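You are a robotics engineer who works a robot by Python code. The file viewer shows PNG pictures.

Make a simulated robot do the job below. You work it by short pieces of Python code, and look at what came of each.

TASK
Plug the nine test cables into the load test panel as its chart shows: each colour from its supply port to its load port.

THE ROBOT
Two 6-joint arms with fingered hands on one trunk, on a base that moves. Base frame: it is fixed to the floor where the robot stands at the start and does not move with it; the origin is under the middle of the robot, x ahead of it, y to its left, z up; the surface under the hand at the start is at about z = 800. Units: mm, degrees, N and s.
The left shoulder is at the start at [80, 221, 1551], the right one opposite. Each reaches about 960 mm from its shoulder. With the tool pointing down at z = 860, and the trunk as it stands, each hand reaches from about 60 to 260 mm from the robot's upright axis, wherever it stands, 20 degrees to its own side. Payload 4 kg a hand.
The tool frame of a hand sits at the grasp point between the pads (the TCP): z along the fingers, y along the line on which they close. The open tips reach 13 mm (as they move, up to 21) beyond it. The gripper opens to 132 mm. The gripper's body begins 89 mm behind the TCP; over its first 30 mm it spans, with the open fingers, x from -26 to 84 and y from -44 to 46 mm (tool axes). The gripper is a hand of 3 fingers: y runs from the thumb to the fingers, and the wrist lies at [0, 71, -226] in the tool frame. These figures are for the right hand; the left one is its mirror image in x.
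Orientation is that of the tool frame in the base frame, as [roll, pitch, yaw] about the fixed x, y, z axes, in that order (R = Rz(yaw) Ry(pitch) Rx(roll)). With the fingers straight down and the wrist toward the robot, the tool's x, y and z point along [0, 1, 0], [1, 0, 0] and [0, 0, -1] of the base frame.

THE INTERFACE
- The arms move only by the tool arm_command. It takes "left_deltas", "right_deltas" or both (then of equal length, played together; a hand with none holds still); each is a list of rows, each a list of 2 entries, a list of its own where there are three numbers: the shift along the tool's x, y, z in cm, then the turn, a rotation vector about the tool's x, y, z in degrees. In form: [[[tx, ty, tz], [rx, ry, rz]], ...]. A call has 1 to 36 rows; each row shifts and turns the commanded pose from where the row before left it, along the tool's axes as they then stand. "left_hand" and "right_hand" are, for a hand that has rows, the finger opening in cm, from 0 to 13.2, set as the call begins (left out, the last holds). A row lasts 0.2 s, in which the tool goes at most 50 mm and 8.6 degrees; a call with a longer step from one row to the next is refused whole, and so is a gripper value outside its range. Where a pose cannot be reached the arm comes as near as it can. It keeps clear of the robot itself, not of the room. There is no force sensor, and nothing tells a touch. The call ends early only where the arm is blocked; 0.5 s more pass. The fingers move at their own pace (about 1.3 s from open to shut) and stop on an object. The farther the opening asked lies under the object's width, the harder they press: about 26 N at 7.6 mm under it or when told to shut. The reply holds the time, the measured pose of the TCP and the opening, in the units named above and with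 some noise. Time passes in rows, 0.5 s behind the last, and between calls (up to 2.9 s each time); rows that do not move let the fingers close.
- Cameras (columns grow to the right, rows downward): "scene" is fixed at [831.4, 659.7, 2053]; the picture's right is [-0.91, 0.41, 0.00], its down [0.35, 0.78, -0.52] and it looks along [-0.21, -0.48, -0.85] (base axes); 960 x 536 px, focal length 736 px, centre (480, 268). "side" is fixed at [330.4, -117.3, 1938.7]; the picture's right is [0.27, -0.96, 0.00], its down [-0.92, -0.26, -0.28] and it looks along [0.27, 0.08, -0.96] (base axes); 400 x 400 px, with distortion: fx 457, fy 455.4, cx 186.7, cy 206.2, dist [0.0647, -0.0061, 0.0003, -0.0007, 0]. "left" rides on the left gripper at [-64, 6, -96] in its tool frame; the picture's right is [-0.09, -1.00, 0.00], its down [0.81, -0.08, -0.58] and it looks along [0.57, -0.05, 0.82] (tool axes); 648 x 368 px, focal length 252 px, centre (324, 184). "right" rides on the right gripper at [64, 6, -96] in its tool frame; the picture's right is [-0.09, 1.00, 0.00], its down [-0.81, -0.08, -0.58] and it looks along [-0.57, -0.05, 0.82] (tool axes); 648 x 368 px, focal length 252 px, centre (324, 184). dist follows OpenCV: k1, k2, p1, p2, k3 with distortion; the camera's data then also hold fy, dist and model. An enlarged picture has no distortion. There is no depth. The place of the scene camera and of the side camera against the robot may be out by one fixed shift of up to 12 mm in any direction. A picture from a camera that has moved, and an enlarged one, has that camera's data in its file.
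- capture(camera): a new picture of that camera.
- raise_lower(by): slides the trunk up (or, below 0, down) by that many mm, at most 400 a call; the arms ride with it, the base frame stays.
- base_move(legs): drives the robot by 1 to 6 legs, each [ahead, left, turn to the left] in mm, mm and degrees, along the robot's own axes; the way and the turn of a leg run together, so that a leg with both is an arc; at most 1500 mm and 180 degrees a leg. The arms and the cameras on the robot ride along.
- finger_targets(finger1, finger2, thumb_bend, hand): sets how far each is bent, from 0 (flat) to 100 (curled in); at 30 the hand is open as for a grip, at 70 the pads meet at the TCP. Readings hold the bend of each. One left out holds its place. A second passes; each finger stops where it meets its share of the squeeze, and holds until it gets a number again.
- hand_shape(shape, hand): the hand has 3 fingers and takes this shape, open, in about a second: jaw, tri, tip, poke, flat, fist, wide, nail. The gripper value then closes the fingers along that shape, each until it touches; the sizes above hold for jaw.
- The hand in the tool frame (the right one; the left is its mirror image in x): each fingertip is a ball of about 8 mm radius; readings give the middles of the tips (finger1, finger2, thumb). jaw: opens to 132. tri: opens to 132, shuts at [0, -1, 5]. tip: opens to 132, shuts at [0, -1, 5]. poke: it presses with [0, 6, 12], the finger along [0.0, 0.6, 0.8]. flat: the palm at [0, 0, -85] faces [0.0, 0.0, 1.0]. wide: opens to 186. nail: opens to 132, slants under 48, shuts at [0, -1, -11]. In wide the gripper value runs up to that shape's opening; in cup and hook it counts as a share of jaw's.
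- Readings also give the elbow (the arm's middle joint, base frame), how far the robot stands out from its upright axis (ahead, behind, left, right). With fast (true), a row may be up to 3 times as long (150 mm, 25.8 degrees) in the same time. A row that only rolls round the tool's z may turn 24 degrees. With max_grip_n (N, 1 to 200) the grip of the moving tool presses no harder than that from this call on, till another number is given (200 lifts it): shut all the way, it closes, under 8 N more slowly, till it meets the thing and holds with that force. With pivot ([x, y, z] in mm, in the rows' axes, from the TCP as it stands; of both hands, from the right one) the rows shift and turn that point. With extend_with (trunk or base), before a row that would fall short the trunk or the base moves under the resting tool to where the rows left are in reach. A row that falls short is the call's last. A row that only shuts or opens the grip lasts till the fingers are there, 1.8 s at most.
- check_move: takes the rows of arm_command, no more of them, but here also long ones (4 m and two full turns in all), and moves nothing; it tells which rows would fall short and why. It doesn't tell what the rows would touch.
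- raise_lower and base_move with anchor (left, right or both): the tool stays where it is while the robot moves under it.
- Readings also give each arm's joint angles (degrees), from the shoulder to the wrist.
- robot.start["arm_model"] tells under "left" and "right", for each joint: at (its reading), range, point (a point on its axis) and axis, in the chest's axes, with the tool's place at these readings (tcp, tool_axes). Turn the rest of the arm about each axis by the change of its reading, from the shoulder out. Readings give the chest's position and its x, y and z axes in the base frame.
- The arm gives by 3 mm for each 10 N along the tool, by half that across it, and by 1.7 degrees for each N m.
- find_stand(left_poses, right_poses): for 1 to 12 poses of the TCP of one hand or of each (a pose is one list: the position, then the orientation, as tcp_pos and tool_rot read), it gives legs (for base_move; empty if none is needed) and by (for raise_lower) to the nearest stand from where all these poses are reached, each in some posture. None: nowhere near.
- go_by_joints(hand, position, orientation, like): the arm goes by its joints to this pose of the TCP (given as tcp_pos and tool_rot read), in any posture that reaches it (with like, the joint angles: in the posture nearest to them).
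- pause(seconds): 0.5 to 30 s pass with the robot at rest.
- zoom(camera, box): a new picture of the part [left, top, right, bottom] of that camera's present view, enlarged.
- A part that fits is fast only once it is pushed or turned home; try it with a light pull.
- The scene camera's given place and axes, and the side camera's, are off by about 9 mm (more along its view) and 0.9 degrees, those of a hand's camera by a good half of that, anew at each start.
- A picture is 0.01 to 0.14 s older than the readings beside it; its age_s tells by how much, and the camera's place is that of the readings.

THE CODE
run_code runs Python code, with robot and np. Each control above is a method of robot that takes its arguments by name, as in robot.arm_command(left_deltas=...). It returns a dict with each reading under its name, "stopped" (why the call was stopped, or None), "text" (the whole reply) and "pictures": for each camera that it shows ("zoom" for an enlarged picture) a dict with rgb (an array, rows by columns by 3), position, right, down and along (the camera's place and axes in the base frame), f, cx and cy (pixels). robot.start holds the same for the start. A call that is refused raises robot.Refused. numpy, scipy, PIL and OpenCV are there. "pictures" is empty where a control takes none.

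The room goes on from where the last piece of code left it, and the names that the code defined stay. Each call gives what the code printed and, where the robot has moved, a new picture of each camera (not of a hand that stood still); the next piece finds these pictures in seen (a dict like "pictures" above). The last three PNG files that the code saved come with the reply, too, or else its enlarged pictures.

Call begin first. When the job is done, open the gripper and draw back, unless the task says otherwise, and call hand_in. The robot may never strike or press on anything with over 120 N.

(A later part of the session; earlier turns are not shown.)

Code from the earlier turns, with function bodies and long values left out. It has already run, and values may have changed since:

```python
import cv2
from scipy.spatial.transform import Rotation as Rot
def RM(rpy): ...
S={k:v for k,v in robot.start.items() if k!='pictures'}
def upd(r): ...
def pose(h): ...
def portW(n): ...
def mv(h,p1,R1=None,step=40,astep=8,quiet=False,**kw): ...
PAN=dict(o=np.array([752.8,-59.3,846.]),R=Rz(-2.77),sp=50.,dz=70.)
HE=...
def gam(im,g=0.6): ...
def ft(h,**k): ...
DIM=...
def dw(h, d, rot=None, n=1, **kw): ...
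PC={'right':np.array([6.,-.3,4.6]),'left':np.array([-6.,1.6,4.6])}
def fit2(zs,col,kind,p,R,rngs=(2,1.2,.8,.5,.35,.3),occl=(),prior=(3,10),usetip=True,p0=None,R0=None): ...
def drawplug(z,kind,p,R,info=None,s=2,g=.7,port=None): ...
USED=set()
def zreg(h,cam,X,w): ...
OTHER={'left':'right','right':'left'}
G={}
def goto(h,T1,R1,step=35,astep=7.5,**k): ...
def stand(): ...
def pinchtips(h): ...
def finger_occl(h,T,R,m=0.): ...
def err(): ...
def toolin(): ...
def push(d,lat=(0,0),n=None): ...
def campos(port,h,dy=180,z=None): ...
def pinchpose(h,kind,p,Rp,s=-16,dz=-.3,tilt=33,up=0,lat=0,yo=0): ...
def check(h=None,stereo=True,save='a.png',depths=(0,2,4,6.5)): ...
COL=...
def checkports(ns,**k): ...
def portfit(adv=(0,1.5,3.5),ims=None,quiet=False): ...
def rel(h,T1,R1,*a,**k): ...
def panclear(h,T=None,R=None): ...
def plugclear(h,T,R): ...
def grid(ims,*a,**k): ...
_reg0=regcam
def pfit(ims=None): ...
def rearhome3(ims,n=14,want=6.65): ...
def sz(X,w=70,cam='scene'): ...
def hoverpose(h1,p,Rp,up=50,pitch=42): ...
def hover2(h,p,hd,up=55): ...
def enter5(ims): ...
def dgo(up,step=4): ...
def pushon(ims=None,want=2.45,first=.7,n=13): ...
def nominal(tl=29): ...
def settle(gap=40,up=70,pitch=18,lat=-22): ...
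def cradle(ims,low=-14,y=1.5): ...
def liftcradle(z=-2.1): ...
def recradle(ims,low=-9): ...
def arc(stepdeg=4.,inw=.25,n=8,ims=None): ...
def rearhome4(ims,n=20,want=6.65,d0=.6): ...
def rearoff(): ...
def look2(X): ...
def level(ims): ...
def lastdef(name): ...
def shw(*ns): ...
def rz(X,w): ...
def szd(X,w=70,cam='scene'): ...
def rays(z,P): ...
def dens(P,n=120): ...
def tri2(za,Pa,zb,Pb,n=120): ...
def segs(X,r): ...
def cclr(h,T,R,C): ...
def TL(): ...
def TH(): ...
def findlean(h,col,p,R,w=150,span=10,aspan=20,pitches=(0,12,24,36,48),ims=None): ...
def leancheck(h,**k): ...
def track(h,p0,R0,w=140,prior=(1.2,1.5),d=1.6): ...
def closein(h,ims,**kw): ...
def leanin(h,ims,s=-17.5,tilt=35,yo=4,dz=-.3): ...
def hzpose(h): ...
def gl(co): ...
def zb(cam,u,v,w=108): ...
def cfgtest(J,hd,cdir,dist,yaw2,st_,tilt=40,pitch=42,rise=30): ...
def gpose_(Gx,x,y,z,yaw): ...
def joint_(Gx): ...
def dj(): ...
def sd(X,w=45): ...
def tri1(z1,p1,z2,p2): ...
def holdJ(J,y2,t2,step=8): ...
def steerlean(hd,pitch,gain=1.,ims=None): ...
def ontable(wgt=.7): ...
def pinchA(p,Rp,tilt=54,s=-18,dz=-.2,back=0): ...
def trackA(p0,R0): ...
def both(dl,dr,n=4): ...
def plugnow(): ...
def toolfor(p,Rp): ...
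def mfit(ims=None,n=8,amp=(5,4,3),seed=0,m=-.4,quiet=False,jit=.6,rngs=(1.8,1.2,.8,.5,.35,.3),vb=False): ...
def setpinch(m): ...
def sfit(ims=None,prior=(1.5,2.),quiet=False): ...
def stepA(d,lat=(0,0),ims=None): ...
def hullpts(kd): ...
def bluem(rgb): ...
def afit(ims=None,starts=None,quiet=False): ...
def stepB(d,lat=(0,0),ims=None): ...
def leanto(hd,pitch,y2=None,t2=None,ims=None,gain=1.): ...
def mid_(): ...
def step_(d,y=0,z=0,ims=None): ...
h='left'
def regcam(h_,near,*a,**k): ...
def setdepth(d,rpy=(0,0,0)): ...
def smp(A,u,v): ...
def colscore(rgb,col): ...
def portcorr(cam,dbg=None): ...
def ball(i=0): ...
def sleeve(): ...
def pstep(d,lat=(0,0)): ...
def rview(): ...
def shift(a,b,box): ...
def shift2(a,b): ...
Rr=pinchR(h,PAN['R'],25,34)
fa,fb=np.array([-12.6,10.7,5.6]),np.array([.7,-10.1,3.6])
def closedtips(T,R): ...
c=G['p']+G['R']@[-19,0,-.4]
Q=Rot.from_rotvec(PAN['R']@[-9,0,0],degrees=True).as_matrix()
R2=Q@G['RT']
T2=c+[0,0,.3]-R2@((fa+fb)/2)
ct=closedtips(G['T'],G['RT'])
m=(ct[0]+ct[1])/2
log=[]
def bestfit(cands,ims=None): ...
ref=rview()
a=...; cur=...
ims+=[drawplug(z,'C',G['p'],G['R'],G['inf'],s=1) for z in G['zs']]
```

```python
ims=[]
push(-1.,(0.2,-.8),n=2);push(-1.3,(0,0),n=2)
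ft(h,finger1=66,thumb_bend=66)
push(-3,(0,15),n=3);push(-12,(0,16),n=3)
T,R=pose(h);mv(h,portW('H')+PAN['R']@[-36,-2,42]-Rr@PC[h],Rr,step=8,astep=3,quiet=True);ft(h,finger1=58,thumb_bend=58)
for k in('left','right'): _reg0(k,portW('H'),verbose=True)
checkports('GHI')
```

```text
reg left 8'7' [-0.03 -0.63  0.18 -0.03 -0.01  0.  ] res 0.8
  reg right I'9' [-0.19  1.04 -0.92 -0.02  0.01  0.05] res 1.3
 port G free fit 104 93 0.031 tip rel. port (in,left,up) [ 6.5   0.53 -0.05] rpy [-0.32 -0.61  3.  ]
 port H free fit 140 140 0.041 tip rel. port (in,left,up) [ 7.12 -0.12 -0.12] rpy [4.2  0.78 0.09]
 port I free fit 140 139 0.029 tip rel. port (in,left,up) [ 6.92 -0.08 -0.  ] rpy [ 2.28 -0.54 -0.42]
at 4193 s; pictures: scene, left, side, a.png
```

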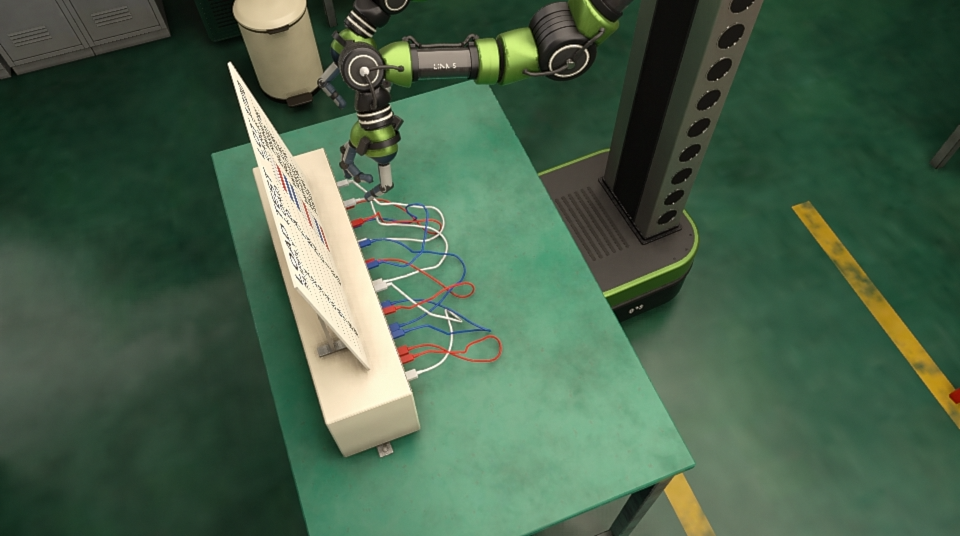

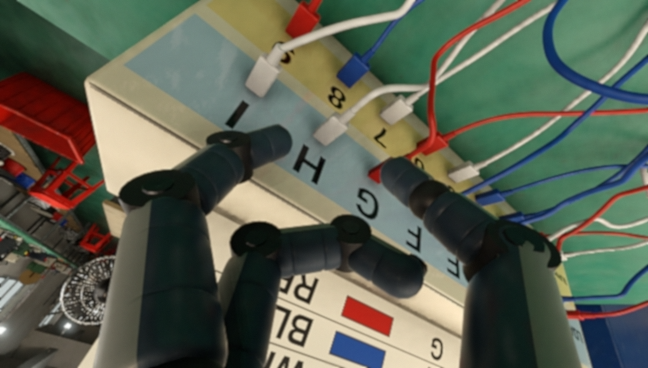

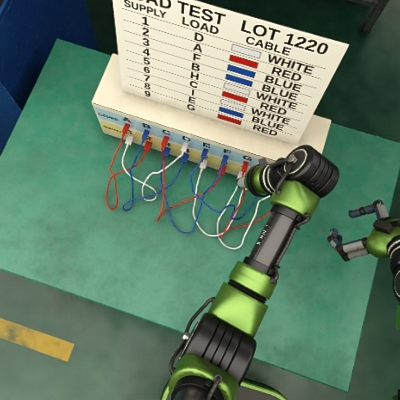

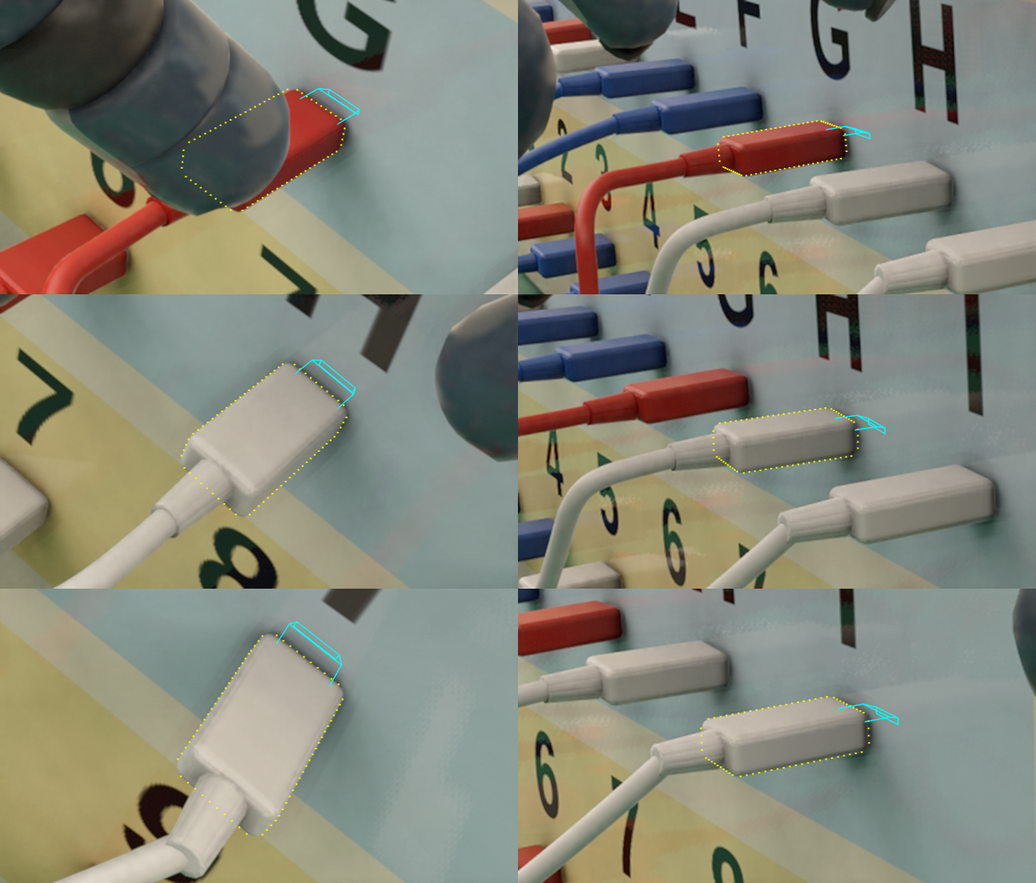

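```python
ims=[]
def overport(n,z=42):
    G.update(port=n,col=COL[n],kind='C');mv(h,portW(n)+PAN['R']@[-36,-2,z]-Rr@PC[h],Rr,step=10,astep=3,quiet=True)
overport('G');goto(*campos('G','left'))
for k in('left','right'): _reg0(k,portW('G'),verbose=True)
checkports('G')
```

```text
  reg left G'6'I'E' [-0.33  0.12  0.51  0.04 -0.03  0.02] res 0.6
  reg right G'H'8'9' [ 0.36  0.39 -0.35  0.   -0.01 -0.01] res 0.5
 port G free fit 148 116 0.031 tip rel. port (in,left,up) [6.58 0.2  0.03] rpy [-0.5  -0.45  3.36]
at 4197 s; pictures: scene, right, left, side, a.png
```

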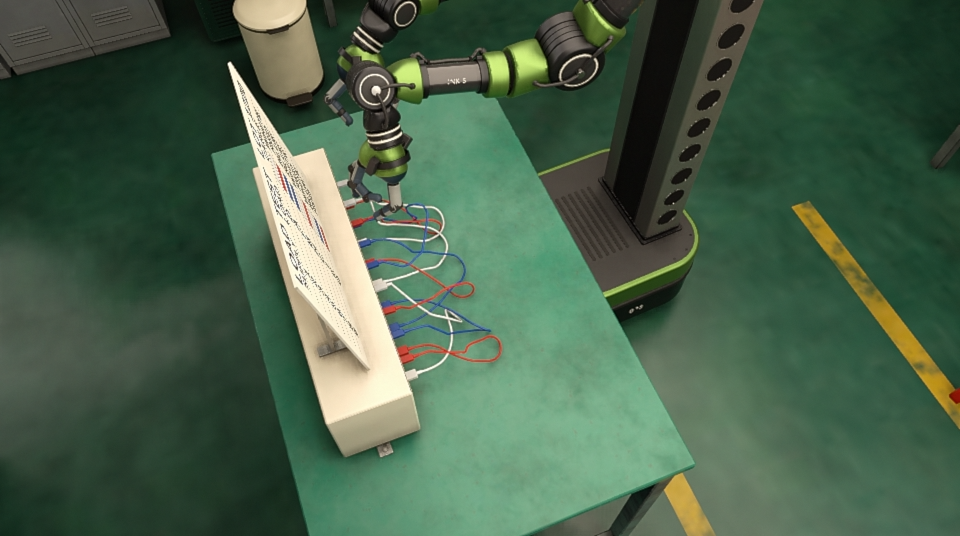

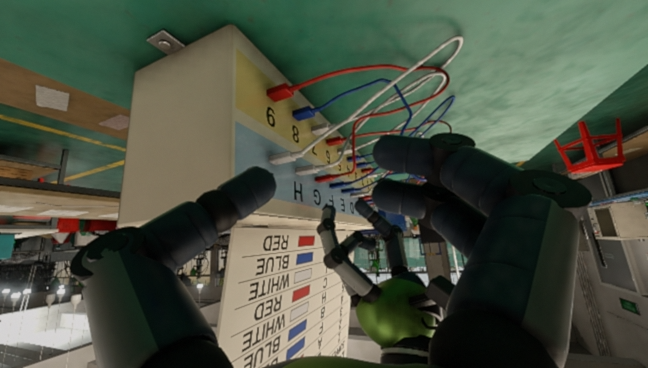

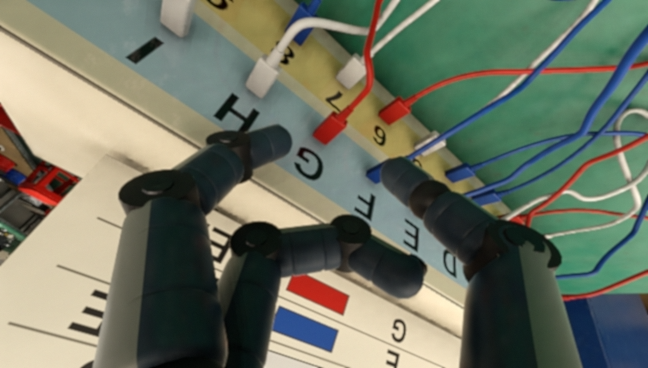

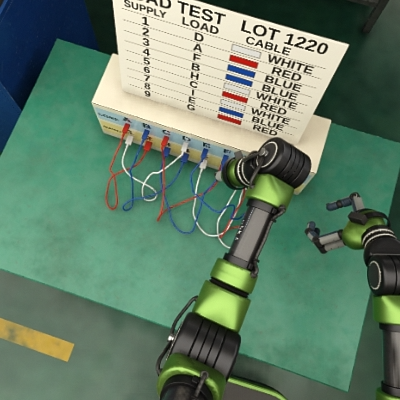

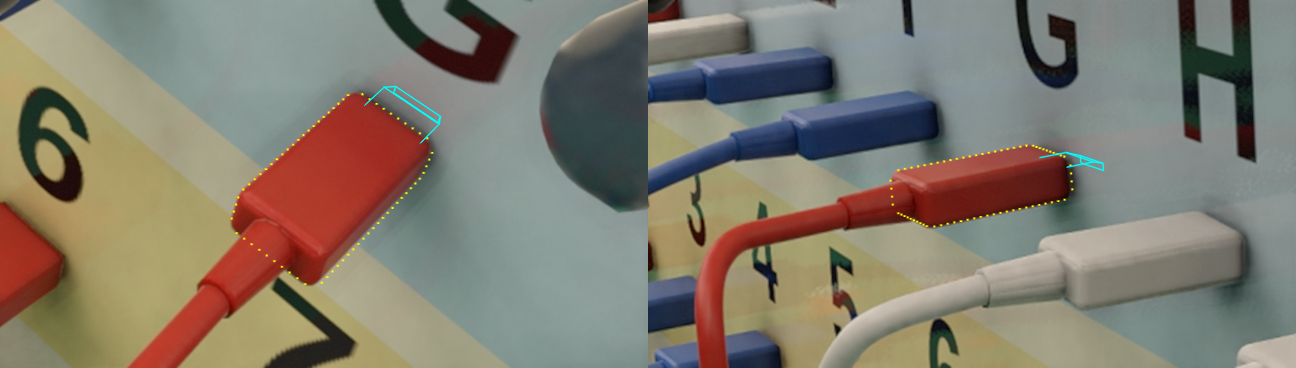

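```python
ims=[]
def pinchat(ims):
    n=G['port'];pH=portW(n)+PAN['R']@[.5,0,0];p_,R_=G['p'].copy(),G['R'].copy()
    T1,R1=pinchpose(h,'C',pH,PAN['R'],s=-19.5,tilt=35,yo=-4,dz=-.5);R2=Rot.from_rotvec(PAN['R']@[-9,0,0],degrees=True).as_matrix()@R1
    T2=p_+R_@[-20,0,-.2]-R2@((fa+fb)/2);USED.discard(n);print(plugclear(h,T2,R2),panclear(h,T2,R2));USED.add(n)
    ft(h,finger1=66,thumb_bend=66);rel(h,T2+[0,0,28],R2,step=6,astep=3)
    for z in(10,-.2,-.2):
        portfit(adv=(0,),quiet=True);G['p'],G['R']=p_,R_;ct=closedtips(G['T'],G['RT']);m=(ct[0]+ct[1])/2;d=np.array([-20,0.4,z])-m;print(np.round(m,1))
        if np.abs(d).max()>.45: rel(h,G['T']+R_@d,G['RT'],step=4 if z>0 else 2.5)
    portfit(adv=(0,),ims=ims);print(closedtips(G['T'],G['RT']),mid_())
pinchat(ims)
grid(ims,'a.png',2)
```

```text
[(8, 'F', 11, 36.0), (11, 'H', 1, 24.0)] (np.float64(9.9), 0)
[-18.6   0.2  27.7]
[-20.3   0.   10.3]
[-20.4   0.2  -0.1]
 inl 63 tip [7.71 0.31 0.3 ] rpy [-1.  -2.7  2.7] tips [[-21.8, -17.6, 2.3], [-21.3, 15.3, 0.0]]
[array([-23.6, -12.4,  -0.3]), array([-19.6,  11.9,   1.8])] [-20.26  -2.15   0.17]
at 4202 s; pictures: scene, left, side, a.png
```

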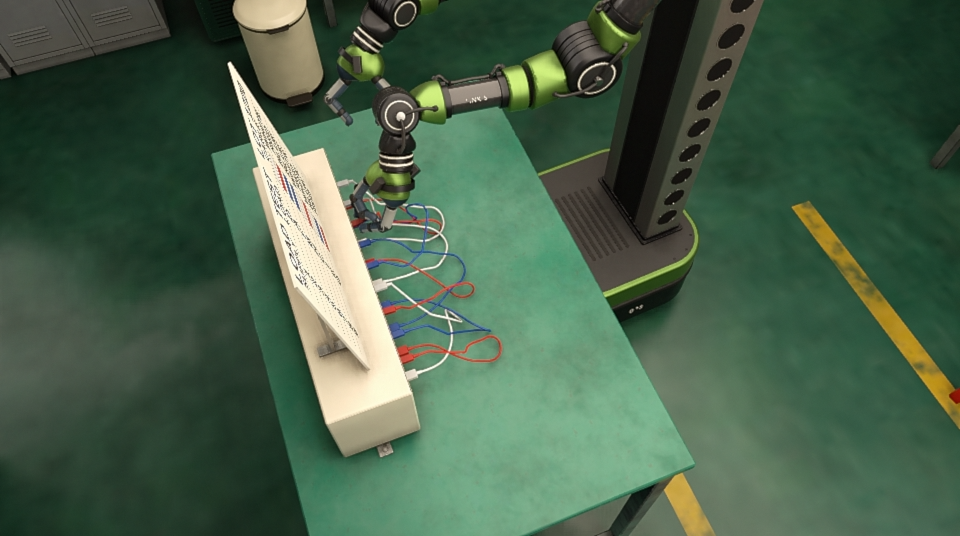

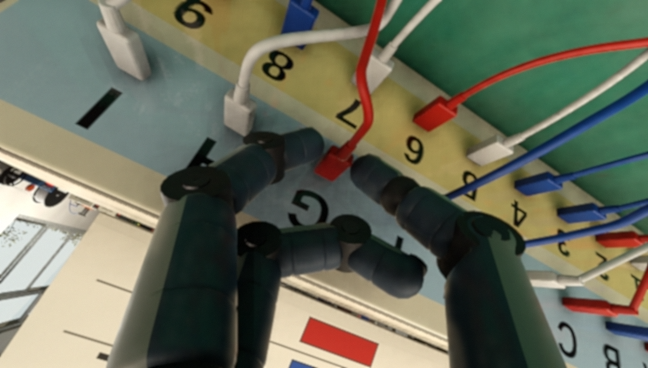

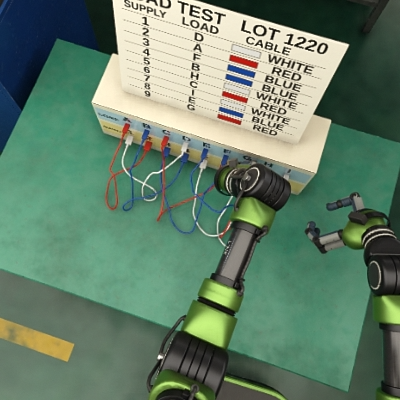

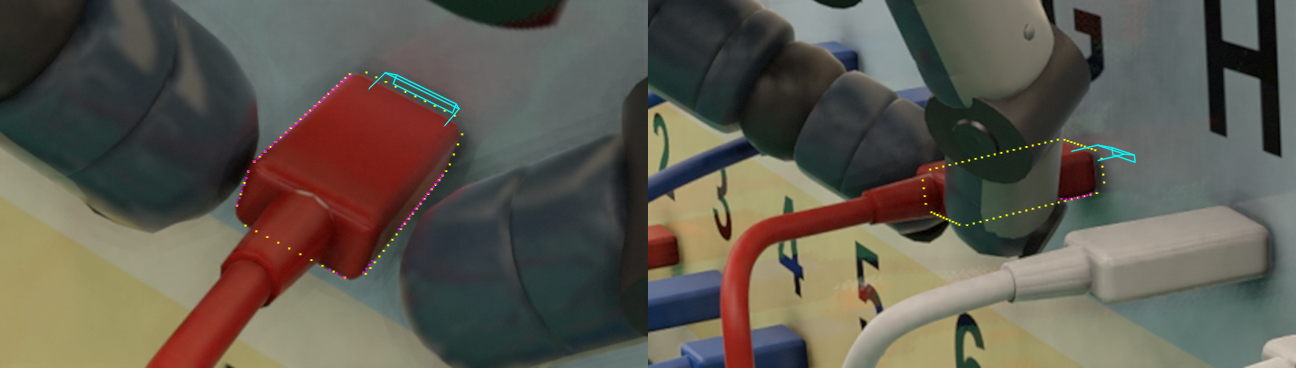

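```python
ims=[]
def handfit():
    cam=regcam(h,portW(G['port']),verbose=False);G['RT']=cam[1]@HE[h][1].T;G['T']=cam[0]-G['RT']@HE[h][0];return mid_()
def pressin(ims,want=3.):
    log=[]
    for b in range(67,71):
        ft(h,finger1=b,thumb_bend=b);upd(robot.pause(seconds=.5));log.append(S['left_grip_width'])
        if log[-1]<7: break
    m=handfit();print(log,S['left_bend'],np.round(m,1));G['t0']=toolin();G['cum']=0
    for k in range(9):
        push(.7,(np.clip((-.6-m[1])*.5,-.6,.6),np.clip((-.3-m[2])*.5,-.6,.6)),n=3);G['cum']+=.7;m=handfit();G['over']=G['cum']-(toolin()-G['t0'])[0]
        print(' mid',np.round(m,1),'over %.1f'%G['over'],S['left_bend'],S['left_grip_width'],panclear(h)[0])
        if G['over']>want or panclear(h)[0]<4.5 or not 7<S['left_grip_width']<11.5: break
    ims+=[np.ascontiguousarray(gam(zreg(k,regcam(k,portW(G['port']),verbose=False),portW(G['port'])-PAN['R'][:,0]*17,116 if k==h else 72)['rgb'])[::-1,::-1]) for k in(h,OTHER[h])]
    push(-max(.5,min(G['over'],3)-.7),(0,0),n=2);ft(h,finger1=66,thumb_bend=66)
    push(-3,(0,15),n=3);push(-12,(0,16),n=3);overport(G['port']);ft(h,finger1=58,thumb_bend=58)
push(.5,(1.2,.4),n=2)
pressin(ims);grid(ims,'b.png',2)
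checkports('FGH')
```

```text
[15.1, 10.9, 9.9, 9.1] [68.0, 100.0, 70.0] [-18.9  -1.2  -0.6]
 mid [-18.9  -1.2  -0.6] over 0.7 [68.0, 100.0, 70.0] 9.1 9.8
 mid [-18.6  -0.8   0.3] over 1.0 [68.0, 100.0, 70.0] 9.1 9.3
 mid [-18.4  -0.7  -0. ] over 1.5 [68.0, 100.0, 70.0] 9.0 9.1
 mid [-18.    0.5   0.7] over 1.5 [68.0, 100.0, 69.0] 10.1 8.5
 mid [-17.6  -0.7  -0. ] over 1.7 [69.0, 100.0, 69.0] 9.8 9.2
 mid [-17.4  -0.1  -0.5] over 2.0 [69.0, 100.0, 69.0] 9.2 8.7
 mid [-17.1  -0.   -0.8] over 2.3 [69.0, 100.0, 69.0] 9.2 7.6
 mid [-17.   -0.1  -1. ] over 2.9 [69.0, 100.0, 69.0] 9.2 7.5
 mid [-16.7  -0.3  -0.3] over 3.3 [69.0, 100.0, 69.0] 9.2 7.3
 port F free fit 84 82 0.033 tip rel. port (in,left,up) [ 7.28 -0.07  0.04] rpy [ 0.06 -0.68 -0.09]
 port G free fit 141 103 0.045 tip rel. port (in,left,up) [ 7.03  0.34 -0.13] rpy [0.88 1.24 1.21]
 port H free fit 141 138 0.028 tip rel. port (in,left,up) [ 6.95 -0.18  0.02] rpy [ 3.8   0.21 -0.13]
at 4223 s; pictures: scene, left, side, b.png, a.png
```

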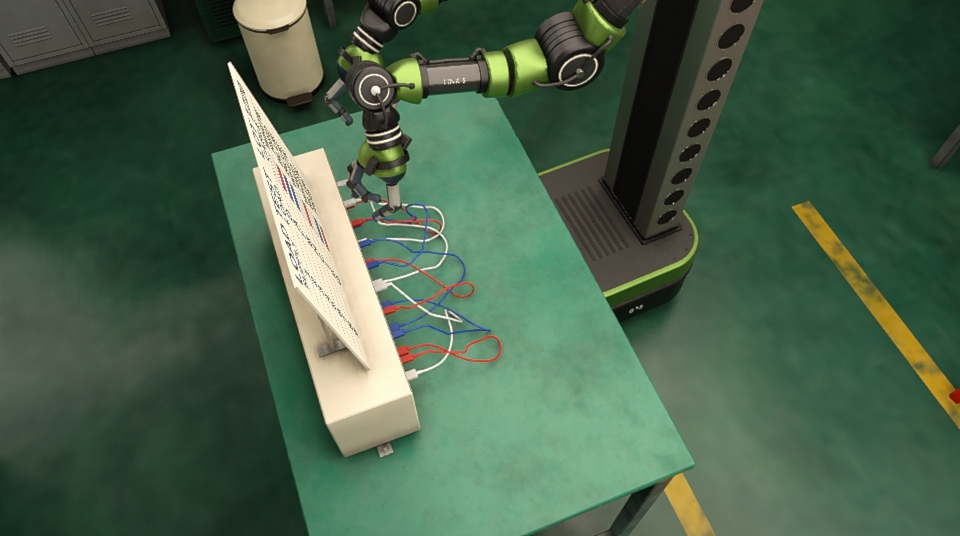

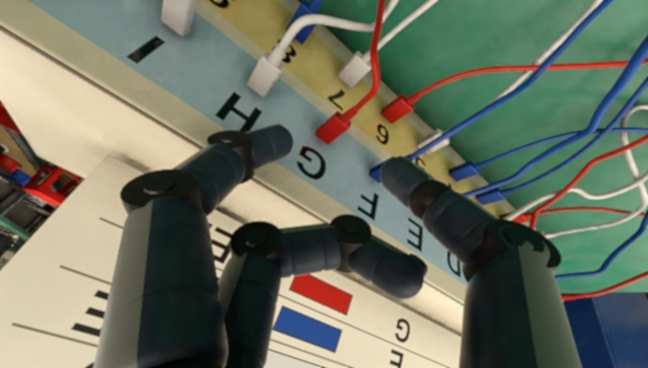

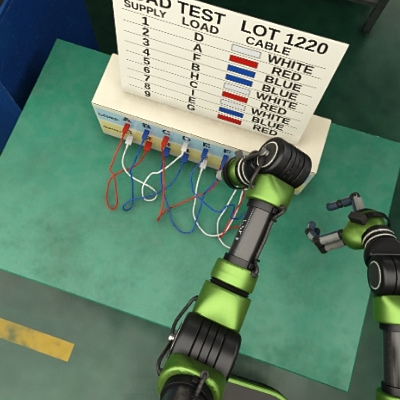

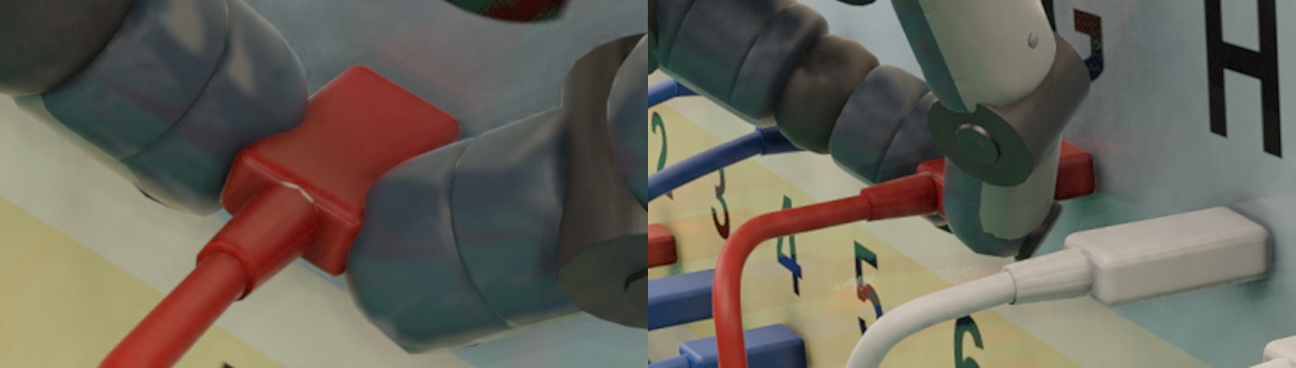

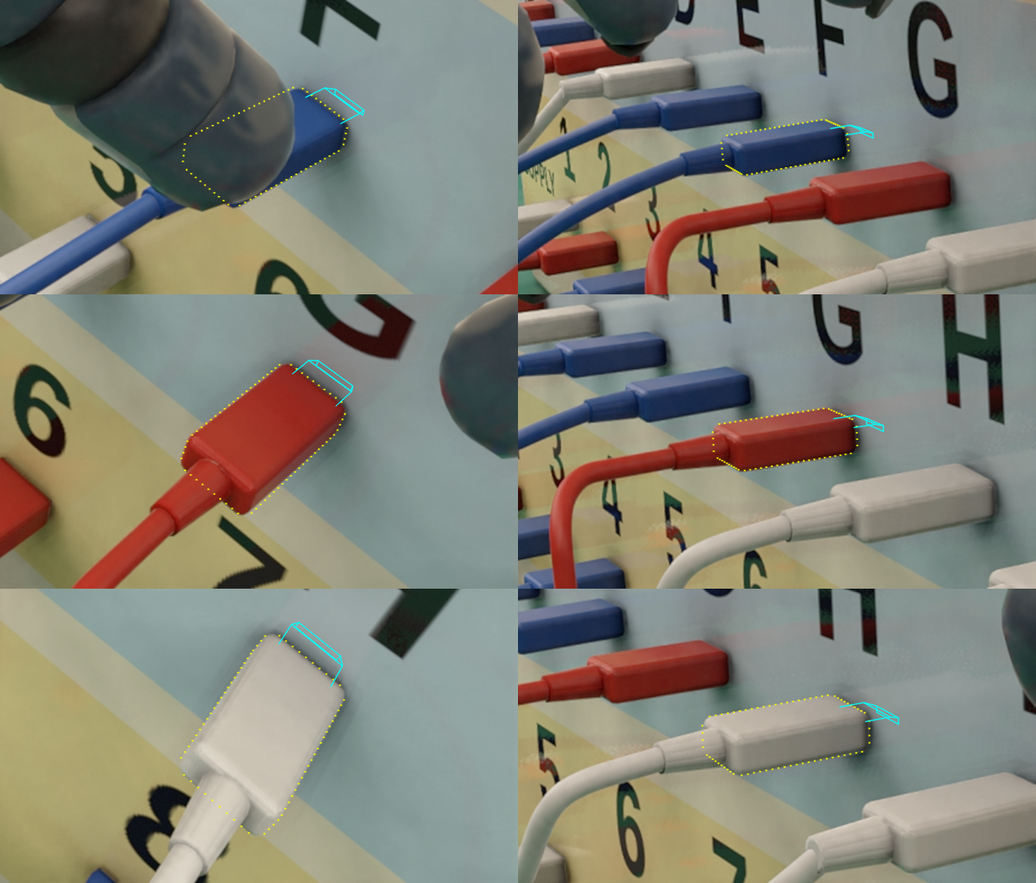

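```python
def survey(ns,name='a.png'):
    ims=[];keep={k_:G[k_] for k_ in('port','col','kind')}
    for n in ns: G.update(port=n,col=COL[n],kind='A' if n.isdigit() else 'C');ims+=check(save=None,depths=(0,1.5))
    G.update(keep);grid(ims,name,4 if len(ns)>2 else 2,s=.55 if len(ns)>2 else 1)
survey('6789')
```

```text
port 6 free fit 148 116 0.052 tip rel. port (in,left,up) [ 9.23 -0.02  0.1 ] rpy [-2.68  0.37 -0.7 ]
 port 7 free fit 144 129 0.038 tip rel. port (in,left,up) [9.22 0.07 0.43] rpy [-0.45 -1.14 -0.24]
 port 8 free fit 142 118 0.043 tip rel. port (in,left,up) [ 9.46 -0.01  0.21] rpy [-0.42 -0.52  0.23]
 port 9 free fit 73 73 0.018 tip rel. port (in,left,up) [9.63 0.28 0.21] rpy [-2.87 -0.42 -0.05]
at 4223 s; pictures: a.png
```

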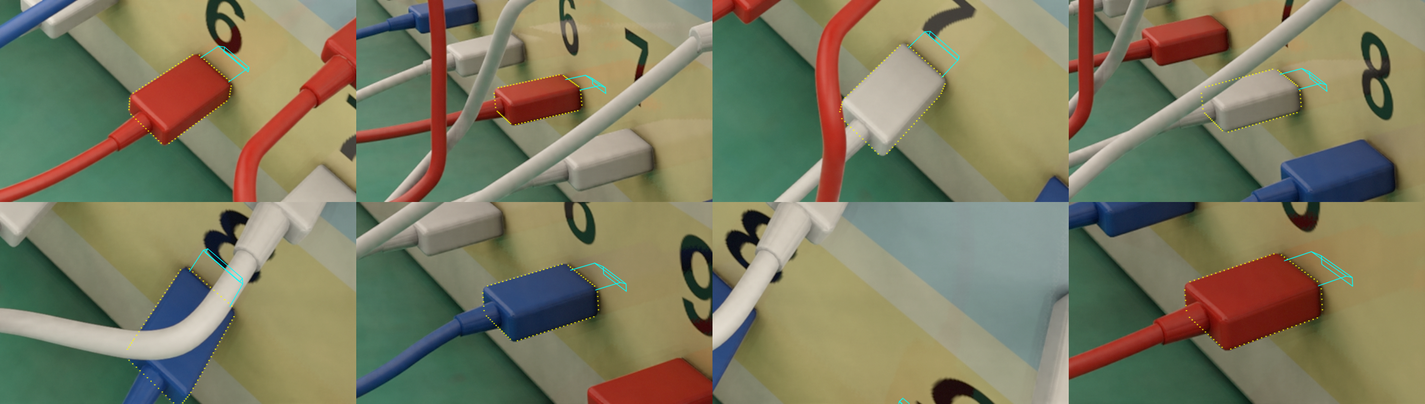

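```python
upd(robot.raise_lower(by=25.))
dw('right',[0,0,15],n=2)
r=upd(robot.base_move(legs=[[5.,150.,0]]));print(r['stopped'],stand(),pose('left')[0],pose('right')[0])
for k in('left','right'): _reg0(k,portW('D'),verbose=True)
survey('CDE345')
```

```text
None [   3.9 -203.5    0.   -62.9] [717.1  -5.6 988. ] [ 653.5 -188.6  999.6]
  reg left D'4'E'3'F' [ 0.47 -0.68  0.54  0.01 -0.02  0.02] res 1.0
  reg right D'E'F'G'7' [ 0.13 -0.22 -0.14  0.07 -0.04  0.02] res 0.7
 port C free fit 129 104 0.03 tip rel. port (in,left,up) [6.87 0.06 0.1 ] rpy [ 0.96 -1.76 -1.57]
 port D free fit 143 138 0.035 tip rel. port (in,left,up) [ 7.01  0.19 -0.  ] rpy [ 1.47 -0.16 -0.09]
 port E free fit 149 107 0.026 tip rel. port (in,left,up) [ 7.16  0.31 -0.13] rpy [ 0.03  0.85 -0.09]
 port 3 free fit 149 117 0.037 tip rel. port (in,left,up) [9.52 0.28 0.03] rpy [-0.87 -0.4  -0.05]
 port 4 free fit 121 110 0.045 tip rel. port (in,left,up) [ 9.44 -0.25  0.34] rpy [-3.42 -0.82 -0.72]
 port 5 free fit 119 94 0.023 tip rel. port (in,left,up) [ 8.97 -0.1   0.29] rpy [-0.2  -1.53  0.61]
at 4227 s; pictures: scene, right, left, side, a.png
```

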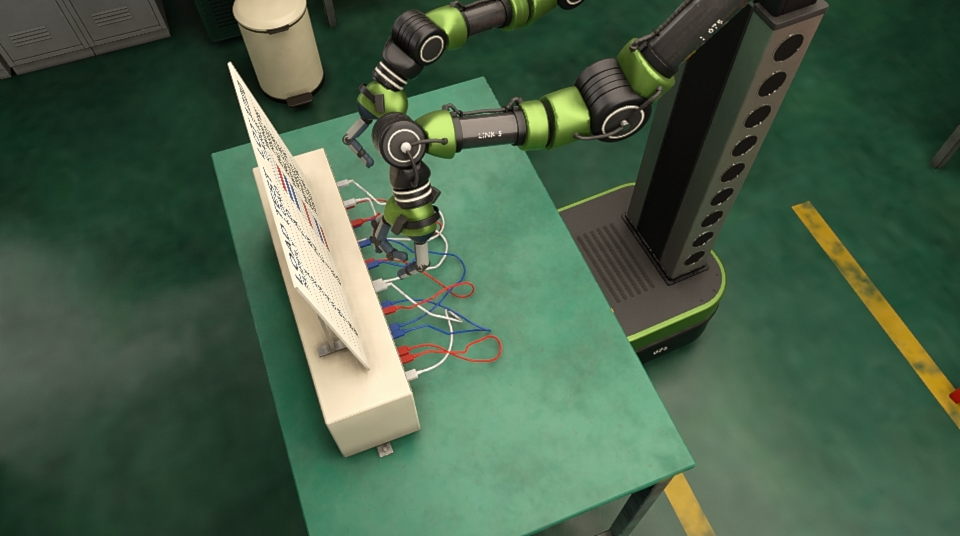

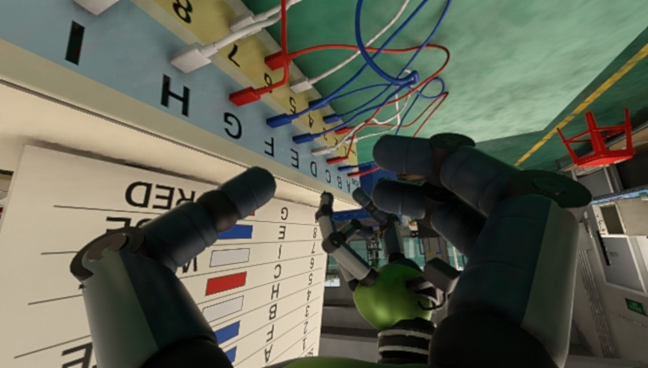

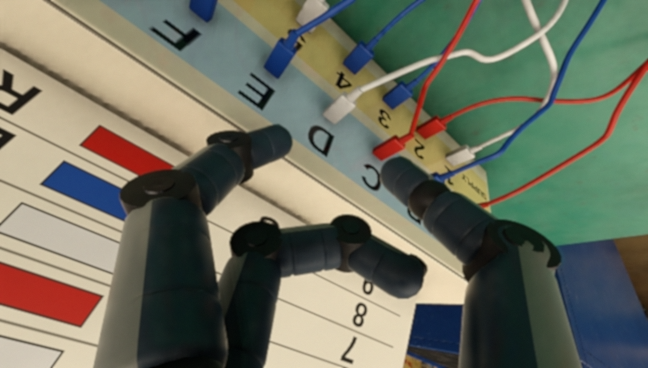

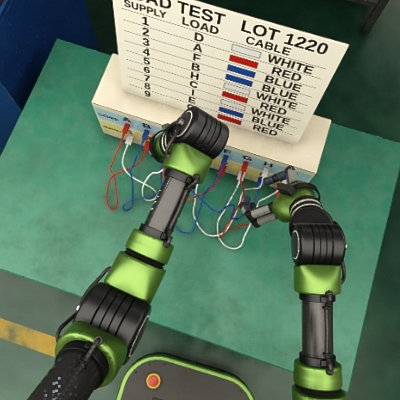

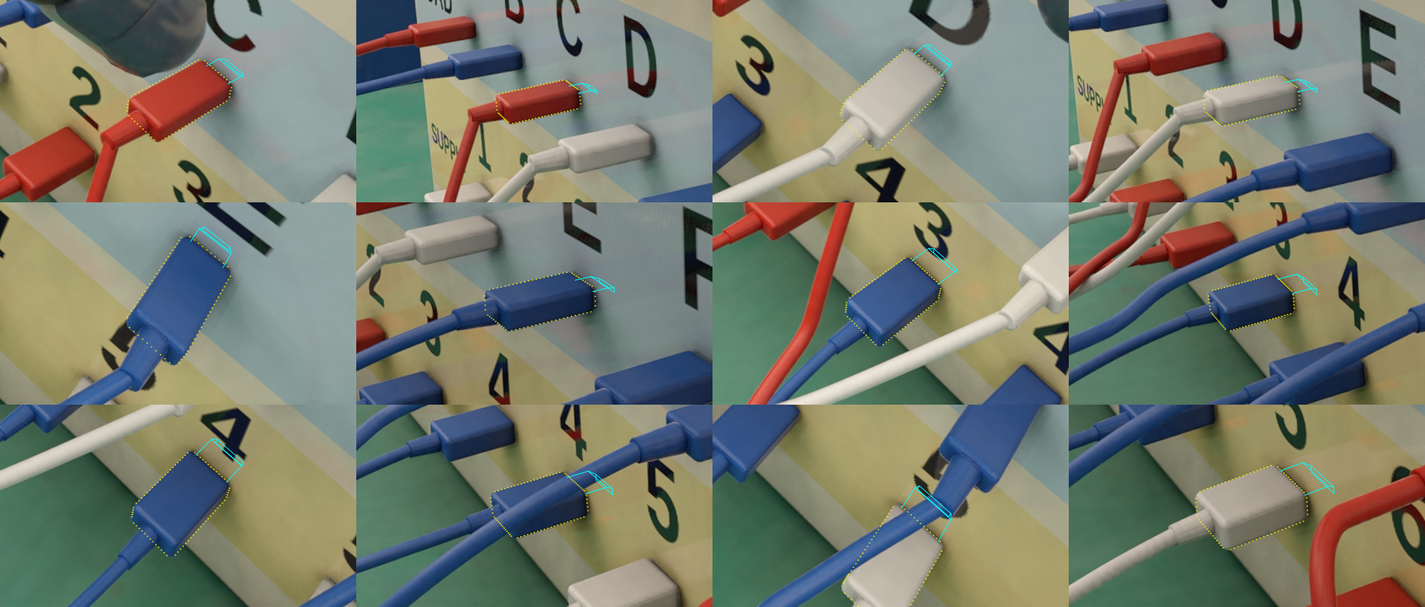

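```python
ims=[]
for n in '57':
    z=zreg('right',regcam('right',portW(n),verbose=False),portW(n)-PAN['R'][:,0]*8,48);ims.append(np.ascontiguousarray(gam(z['rgb'])[::-1,::-1]))
r=upd(robot.base_move(legs=[[5.,115.,0]]));print(r['stopped'],stand(),pose('left')[0],pose('right')[0])
survey('AB12')
for n in '51':
    z=zreg('right',regcam('right',portW(n),verbose=False),portW(n)-PAN['R'][:,0]*8,70);ims.append(np.ascontiguousarray(gam(z['rgb'])[::-1,::-1]))
grid(ims,'b.png',2)
survey('5','c.png')
```

```text
None [  5.  -91.1   0.6 -62.8] [722.7 106.4 989.5] [657.7 -76.4 998.9]
 port A free fit 141 109 0.024 tip rel. port (in,left,up) [ 7.09 -0.25  0.23] rpy [-0.17 -0.06  0.11]
 port B free fit 133 111 0.029 tip rel. port (in,left,up) [ 6.98 -0.19  0.12] rpy [-0.05  0.49 -0.12]
 port 1 free fit 138 128 0.032 tip rel. port (in,left,up) [ 9.35 -0.17  0.17] rpy [ 2.12 -0.21 -0.  ]
 port 2 free fit 130 101 0.05 tip rel. port (in,left,up) [ 9.33 -0.1  -0.86] rpy [ 1.28  2.39 -0.34]
 port 5 free fit 63 57 0.022 tip rel. port (in,left,up) [ 8.75 -0.06  0.18] rpy [ 0.58 -0.55  1.25]
at 4229 s; pictures: scene, right, left, side, a.png, b.png, c.png
```

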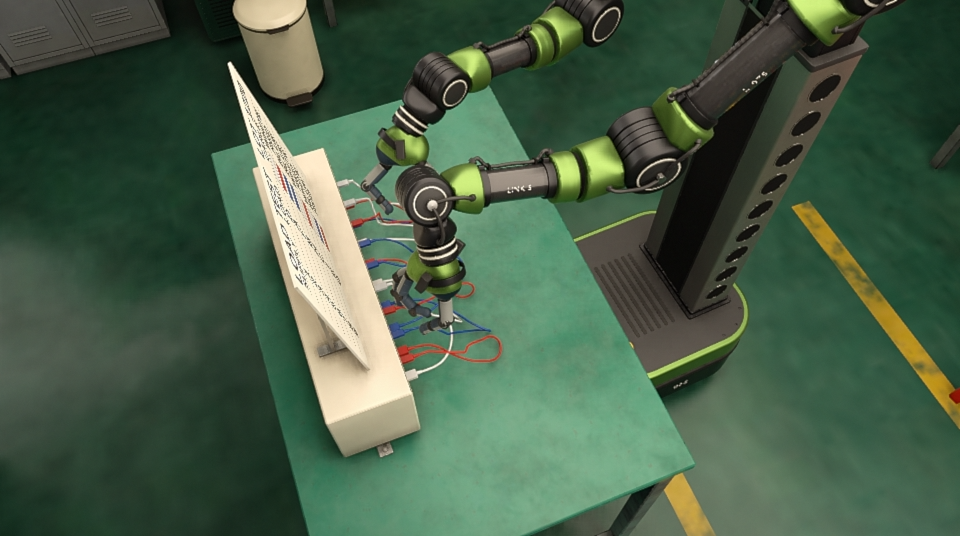

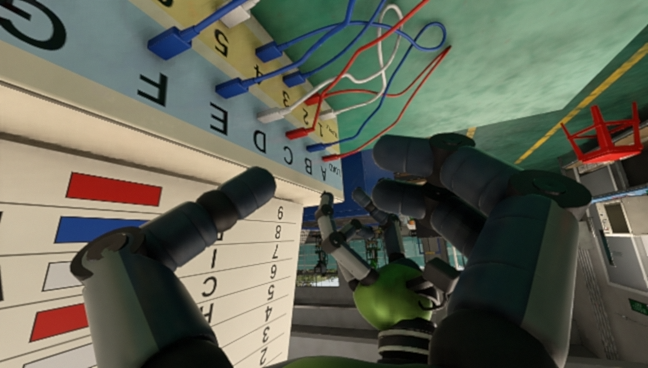

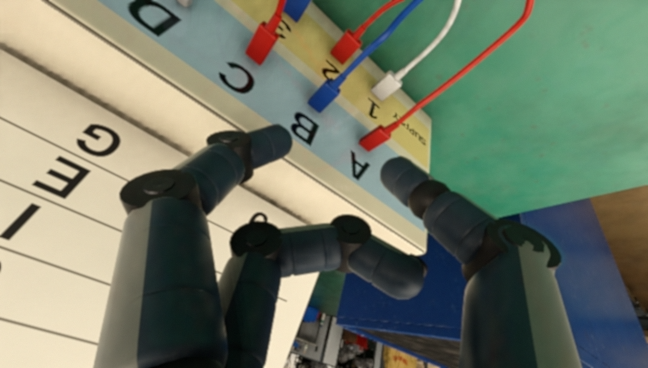

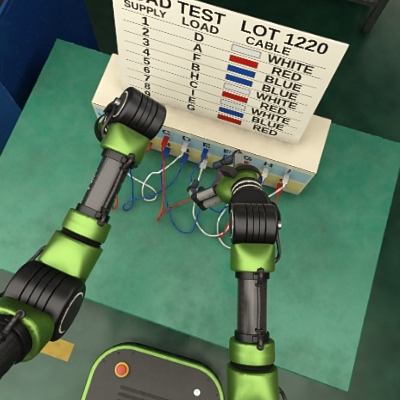

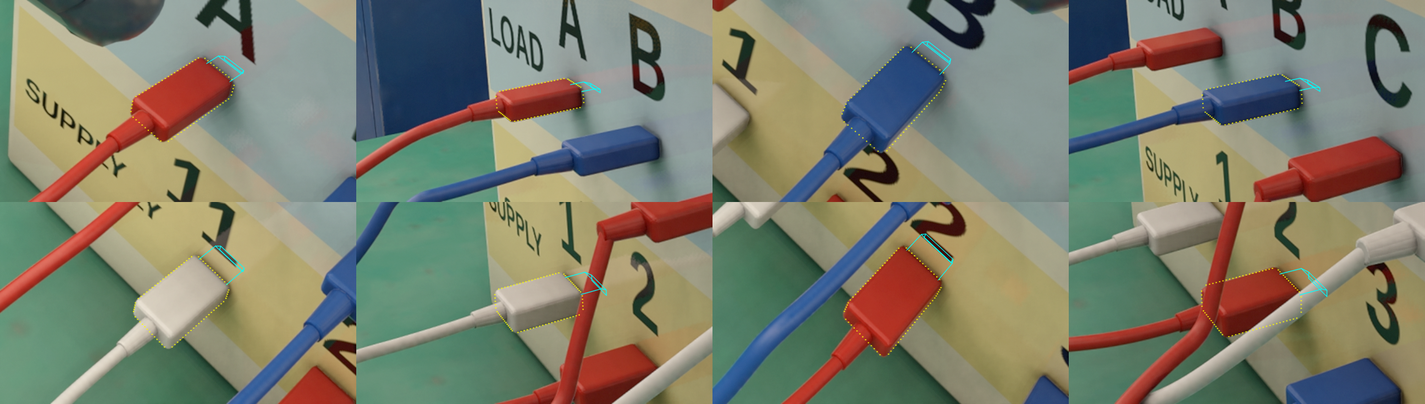

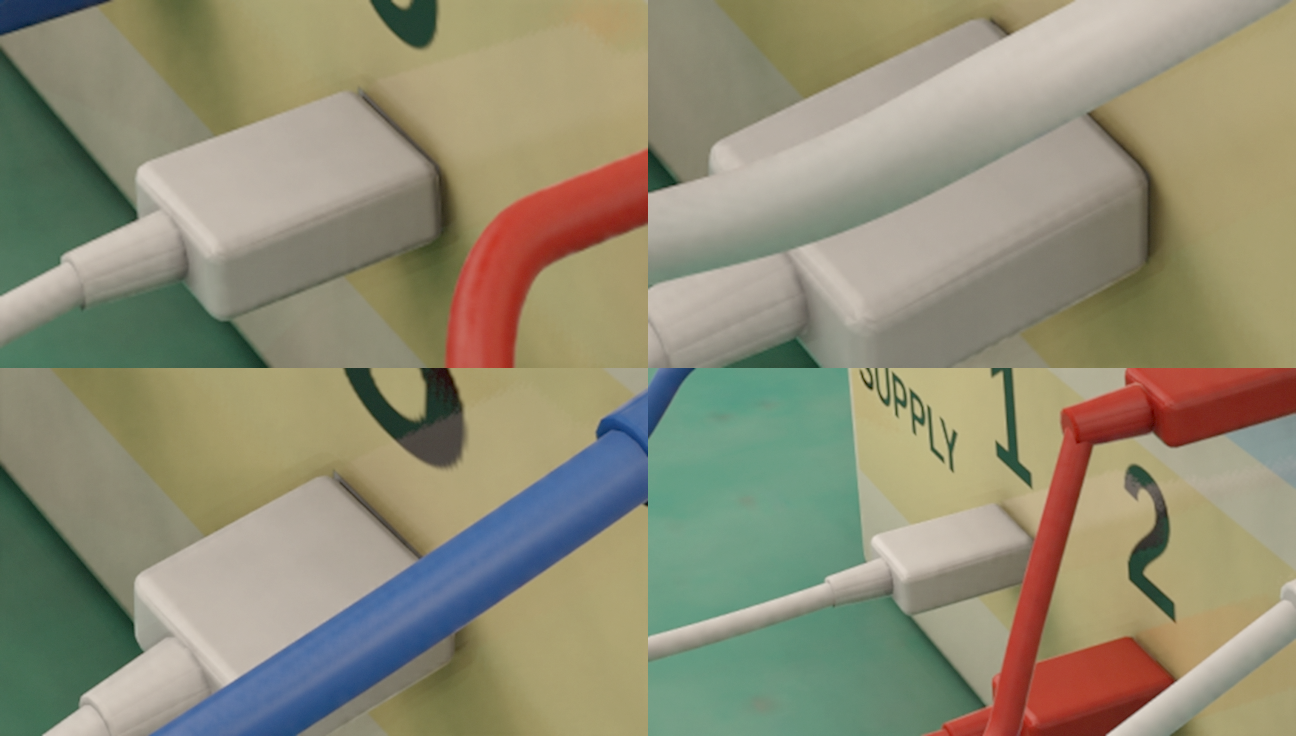

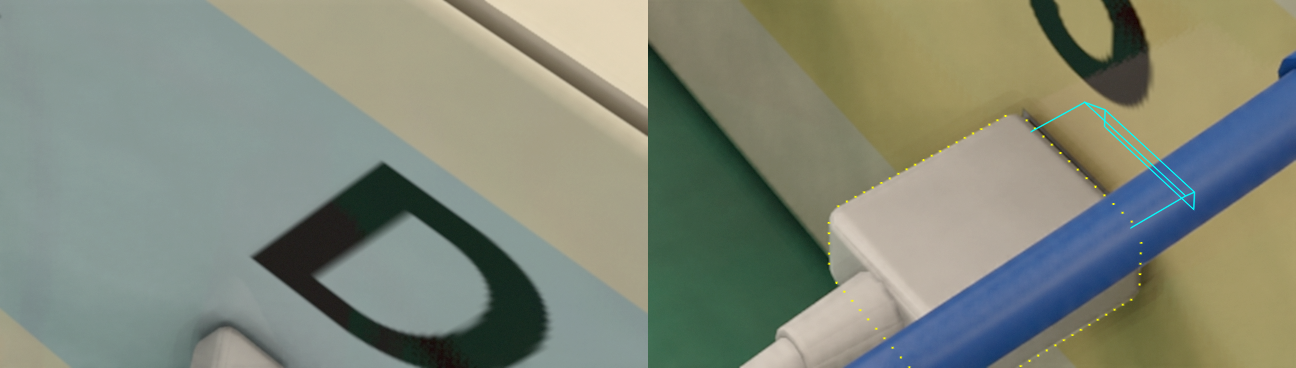

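```python
r=upd(robot.base_move(legs=[[-8.,-165.,0]]));print(r['stopped'],stand(),pose('left')[0],pose('right')[0])
survey('456','a.png')
r=upd(robot.base_move(legs=[[-2.,-40.,0]]));print(r['stopped'],stand(),pose('left')[0],pose('right')[0])
survey('567','b.png'); print(DIM)
```

```text
None [  -4.  -252.2    0.3  -61.5] [716.2 -58.4 988.9] [ 651.9 -242.5  999.5]
 port 4 free fit 132 108 0.043 tip rel. port (in,left,up) [ 9.33 -0.27  0.2 ] rpy [-3.27 -0.84 -1.08]
 port 5 free fit 123 100 0.046 tip rel. port (in,left,up) [ 8.83 -0.01  0.19] rpy [ 0.   -1.48  0.78]
 port 6 free fit 147 119 0.036 tip rel. port (in,left,up) [ 9.22 -0.24  0.08] rpy [-2.91 -0.24 -1.59]
None [  -2.9 -290.9    0.2  -63. ] [714.  -98.2 989.5] [ 648.  -281.6  999.7]
 port 5 free fit 127 107 0.031 tip rel. port (in,left,up) [8.76 0.06 0.17] rpy [-0.18 -0.93  1.13]
 port 6 free fit 142 106 0.045 tip rel. port (in,left,up) [ 9.19 -0.12  0.1 ] rpy [-2.85  0.15 -1.18]
 port 7 free fit 111 107 0.029 tip rel. port (in,left,up) [9.4  0.25 0.26] rpy [ 0.07 -1.06 -0.31]
{'A': {'L': 23.85, 'W': 15.85, 'H': 7.88, 'r': 1.3, 'tl': 9.0, 'tw': 12.0, 'th': 4.5, 'ch': 2.0, 'we': 5.3, 'te': 1.0}, 'C': {'L': 23.92, 'W': 12.38, 'H': 6.38, 'r': 1.1, 'tl': 6.5, 'tw': 8.3, 'th': 2.5, 'ch': 2.0, 'we': 3.4, 'te': 0.55}}
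at 4233 s; pictures: scene, right, left, side, a.png, b.png
```

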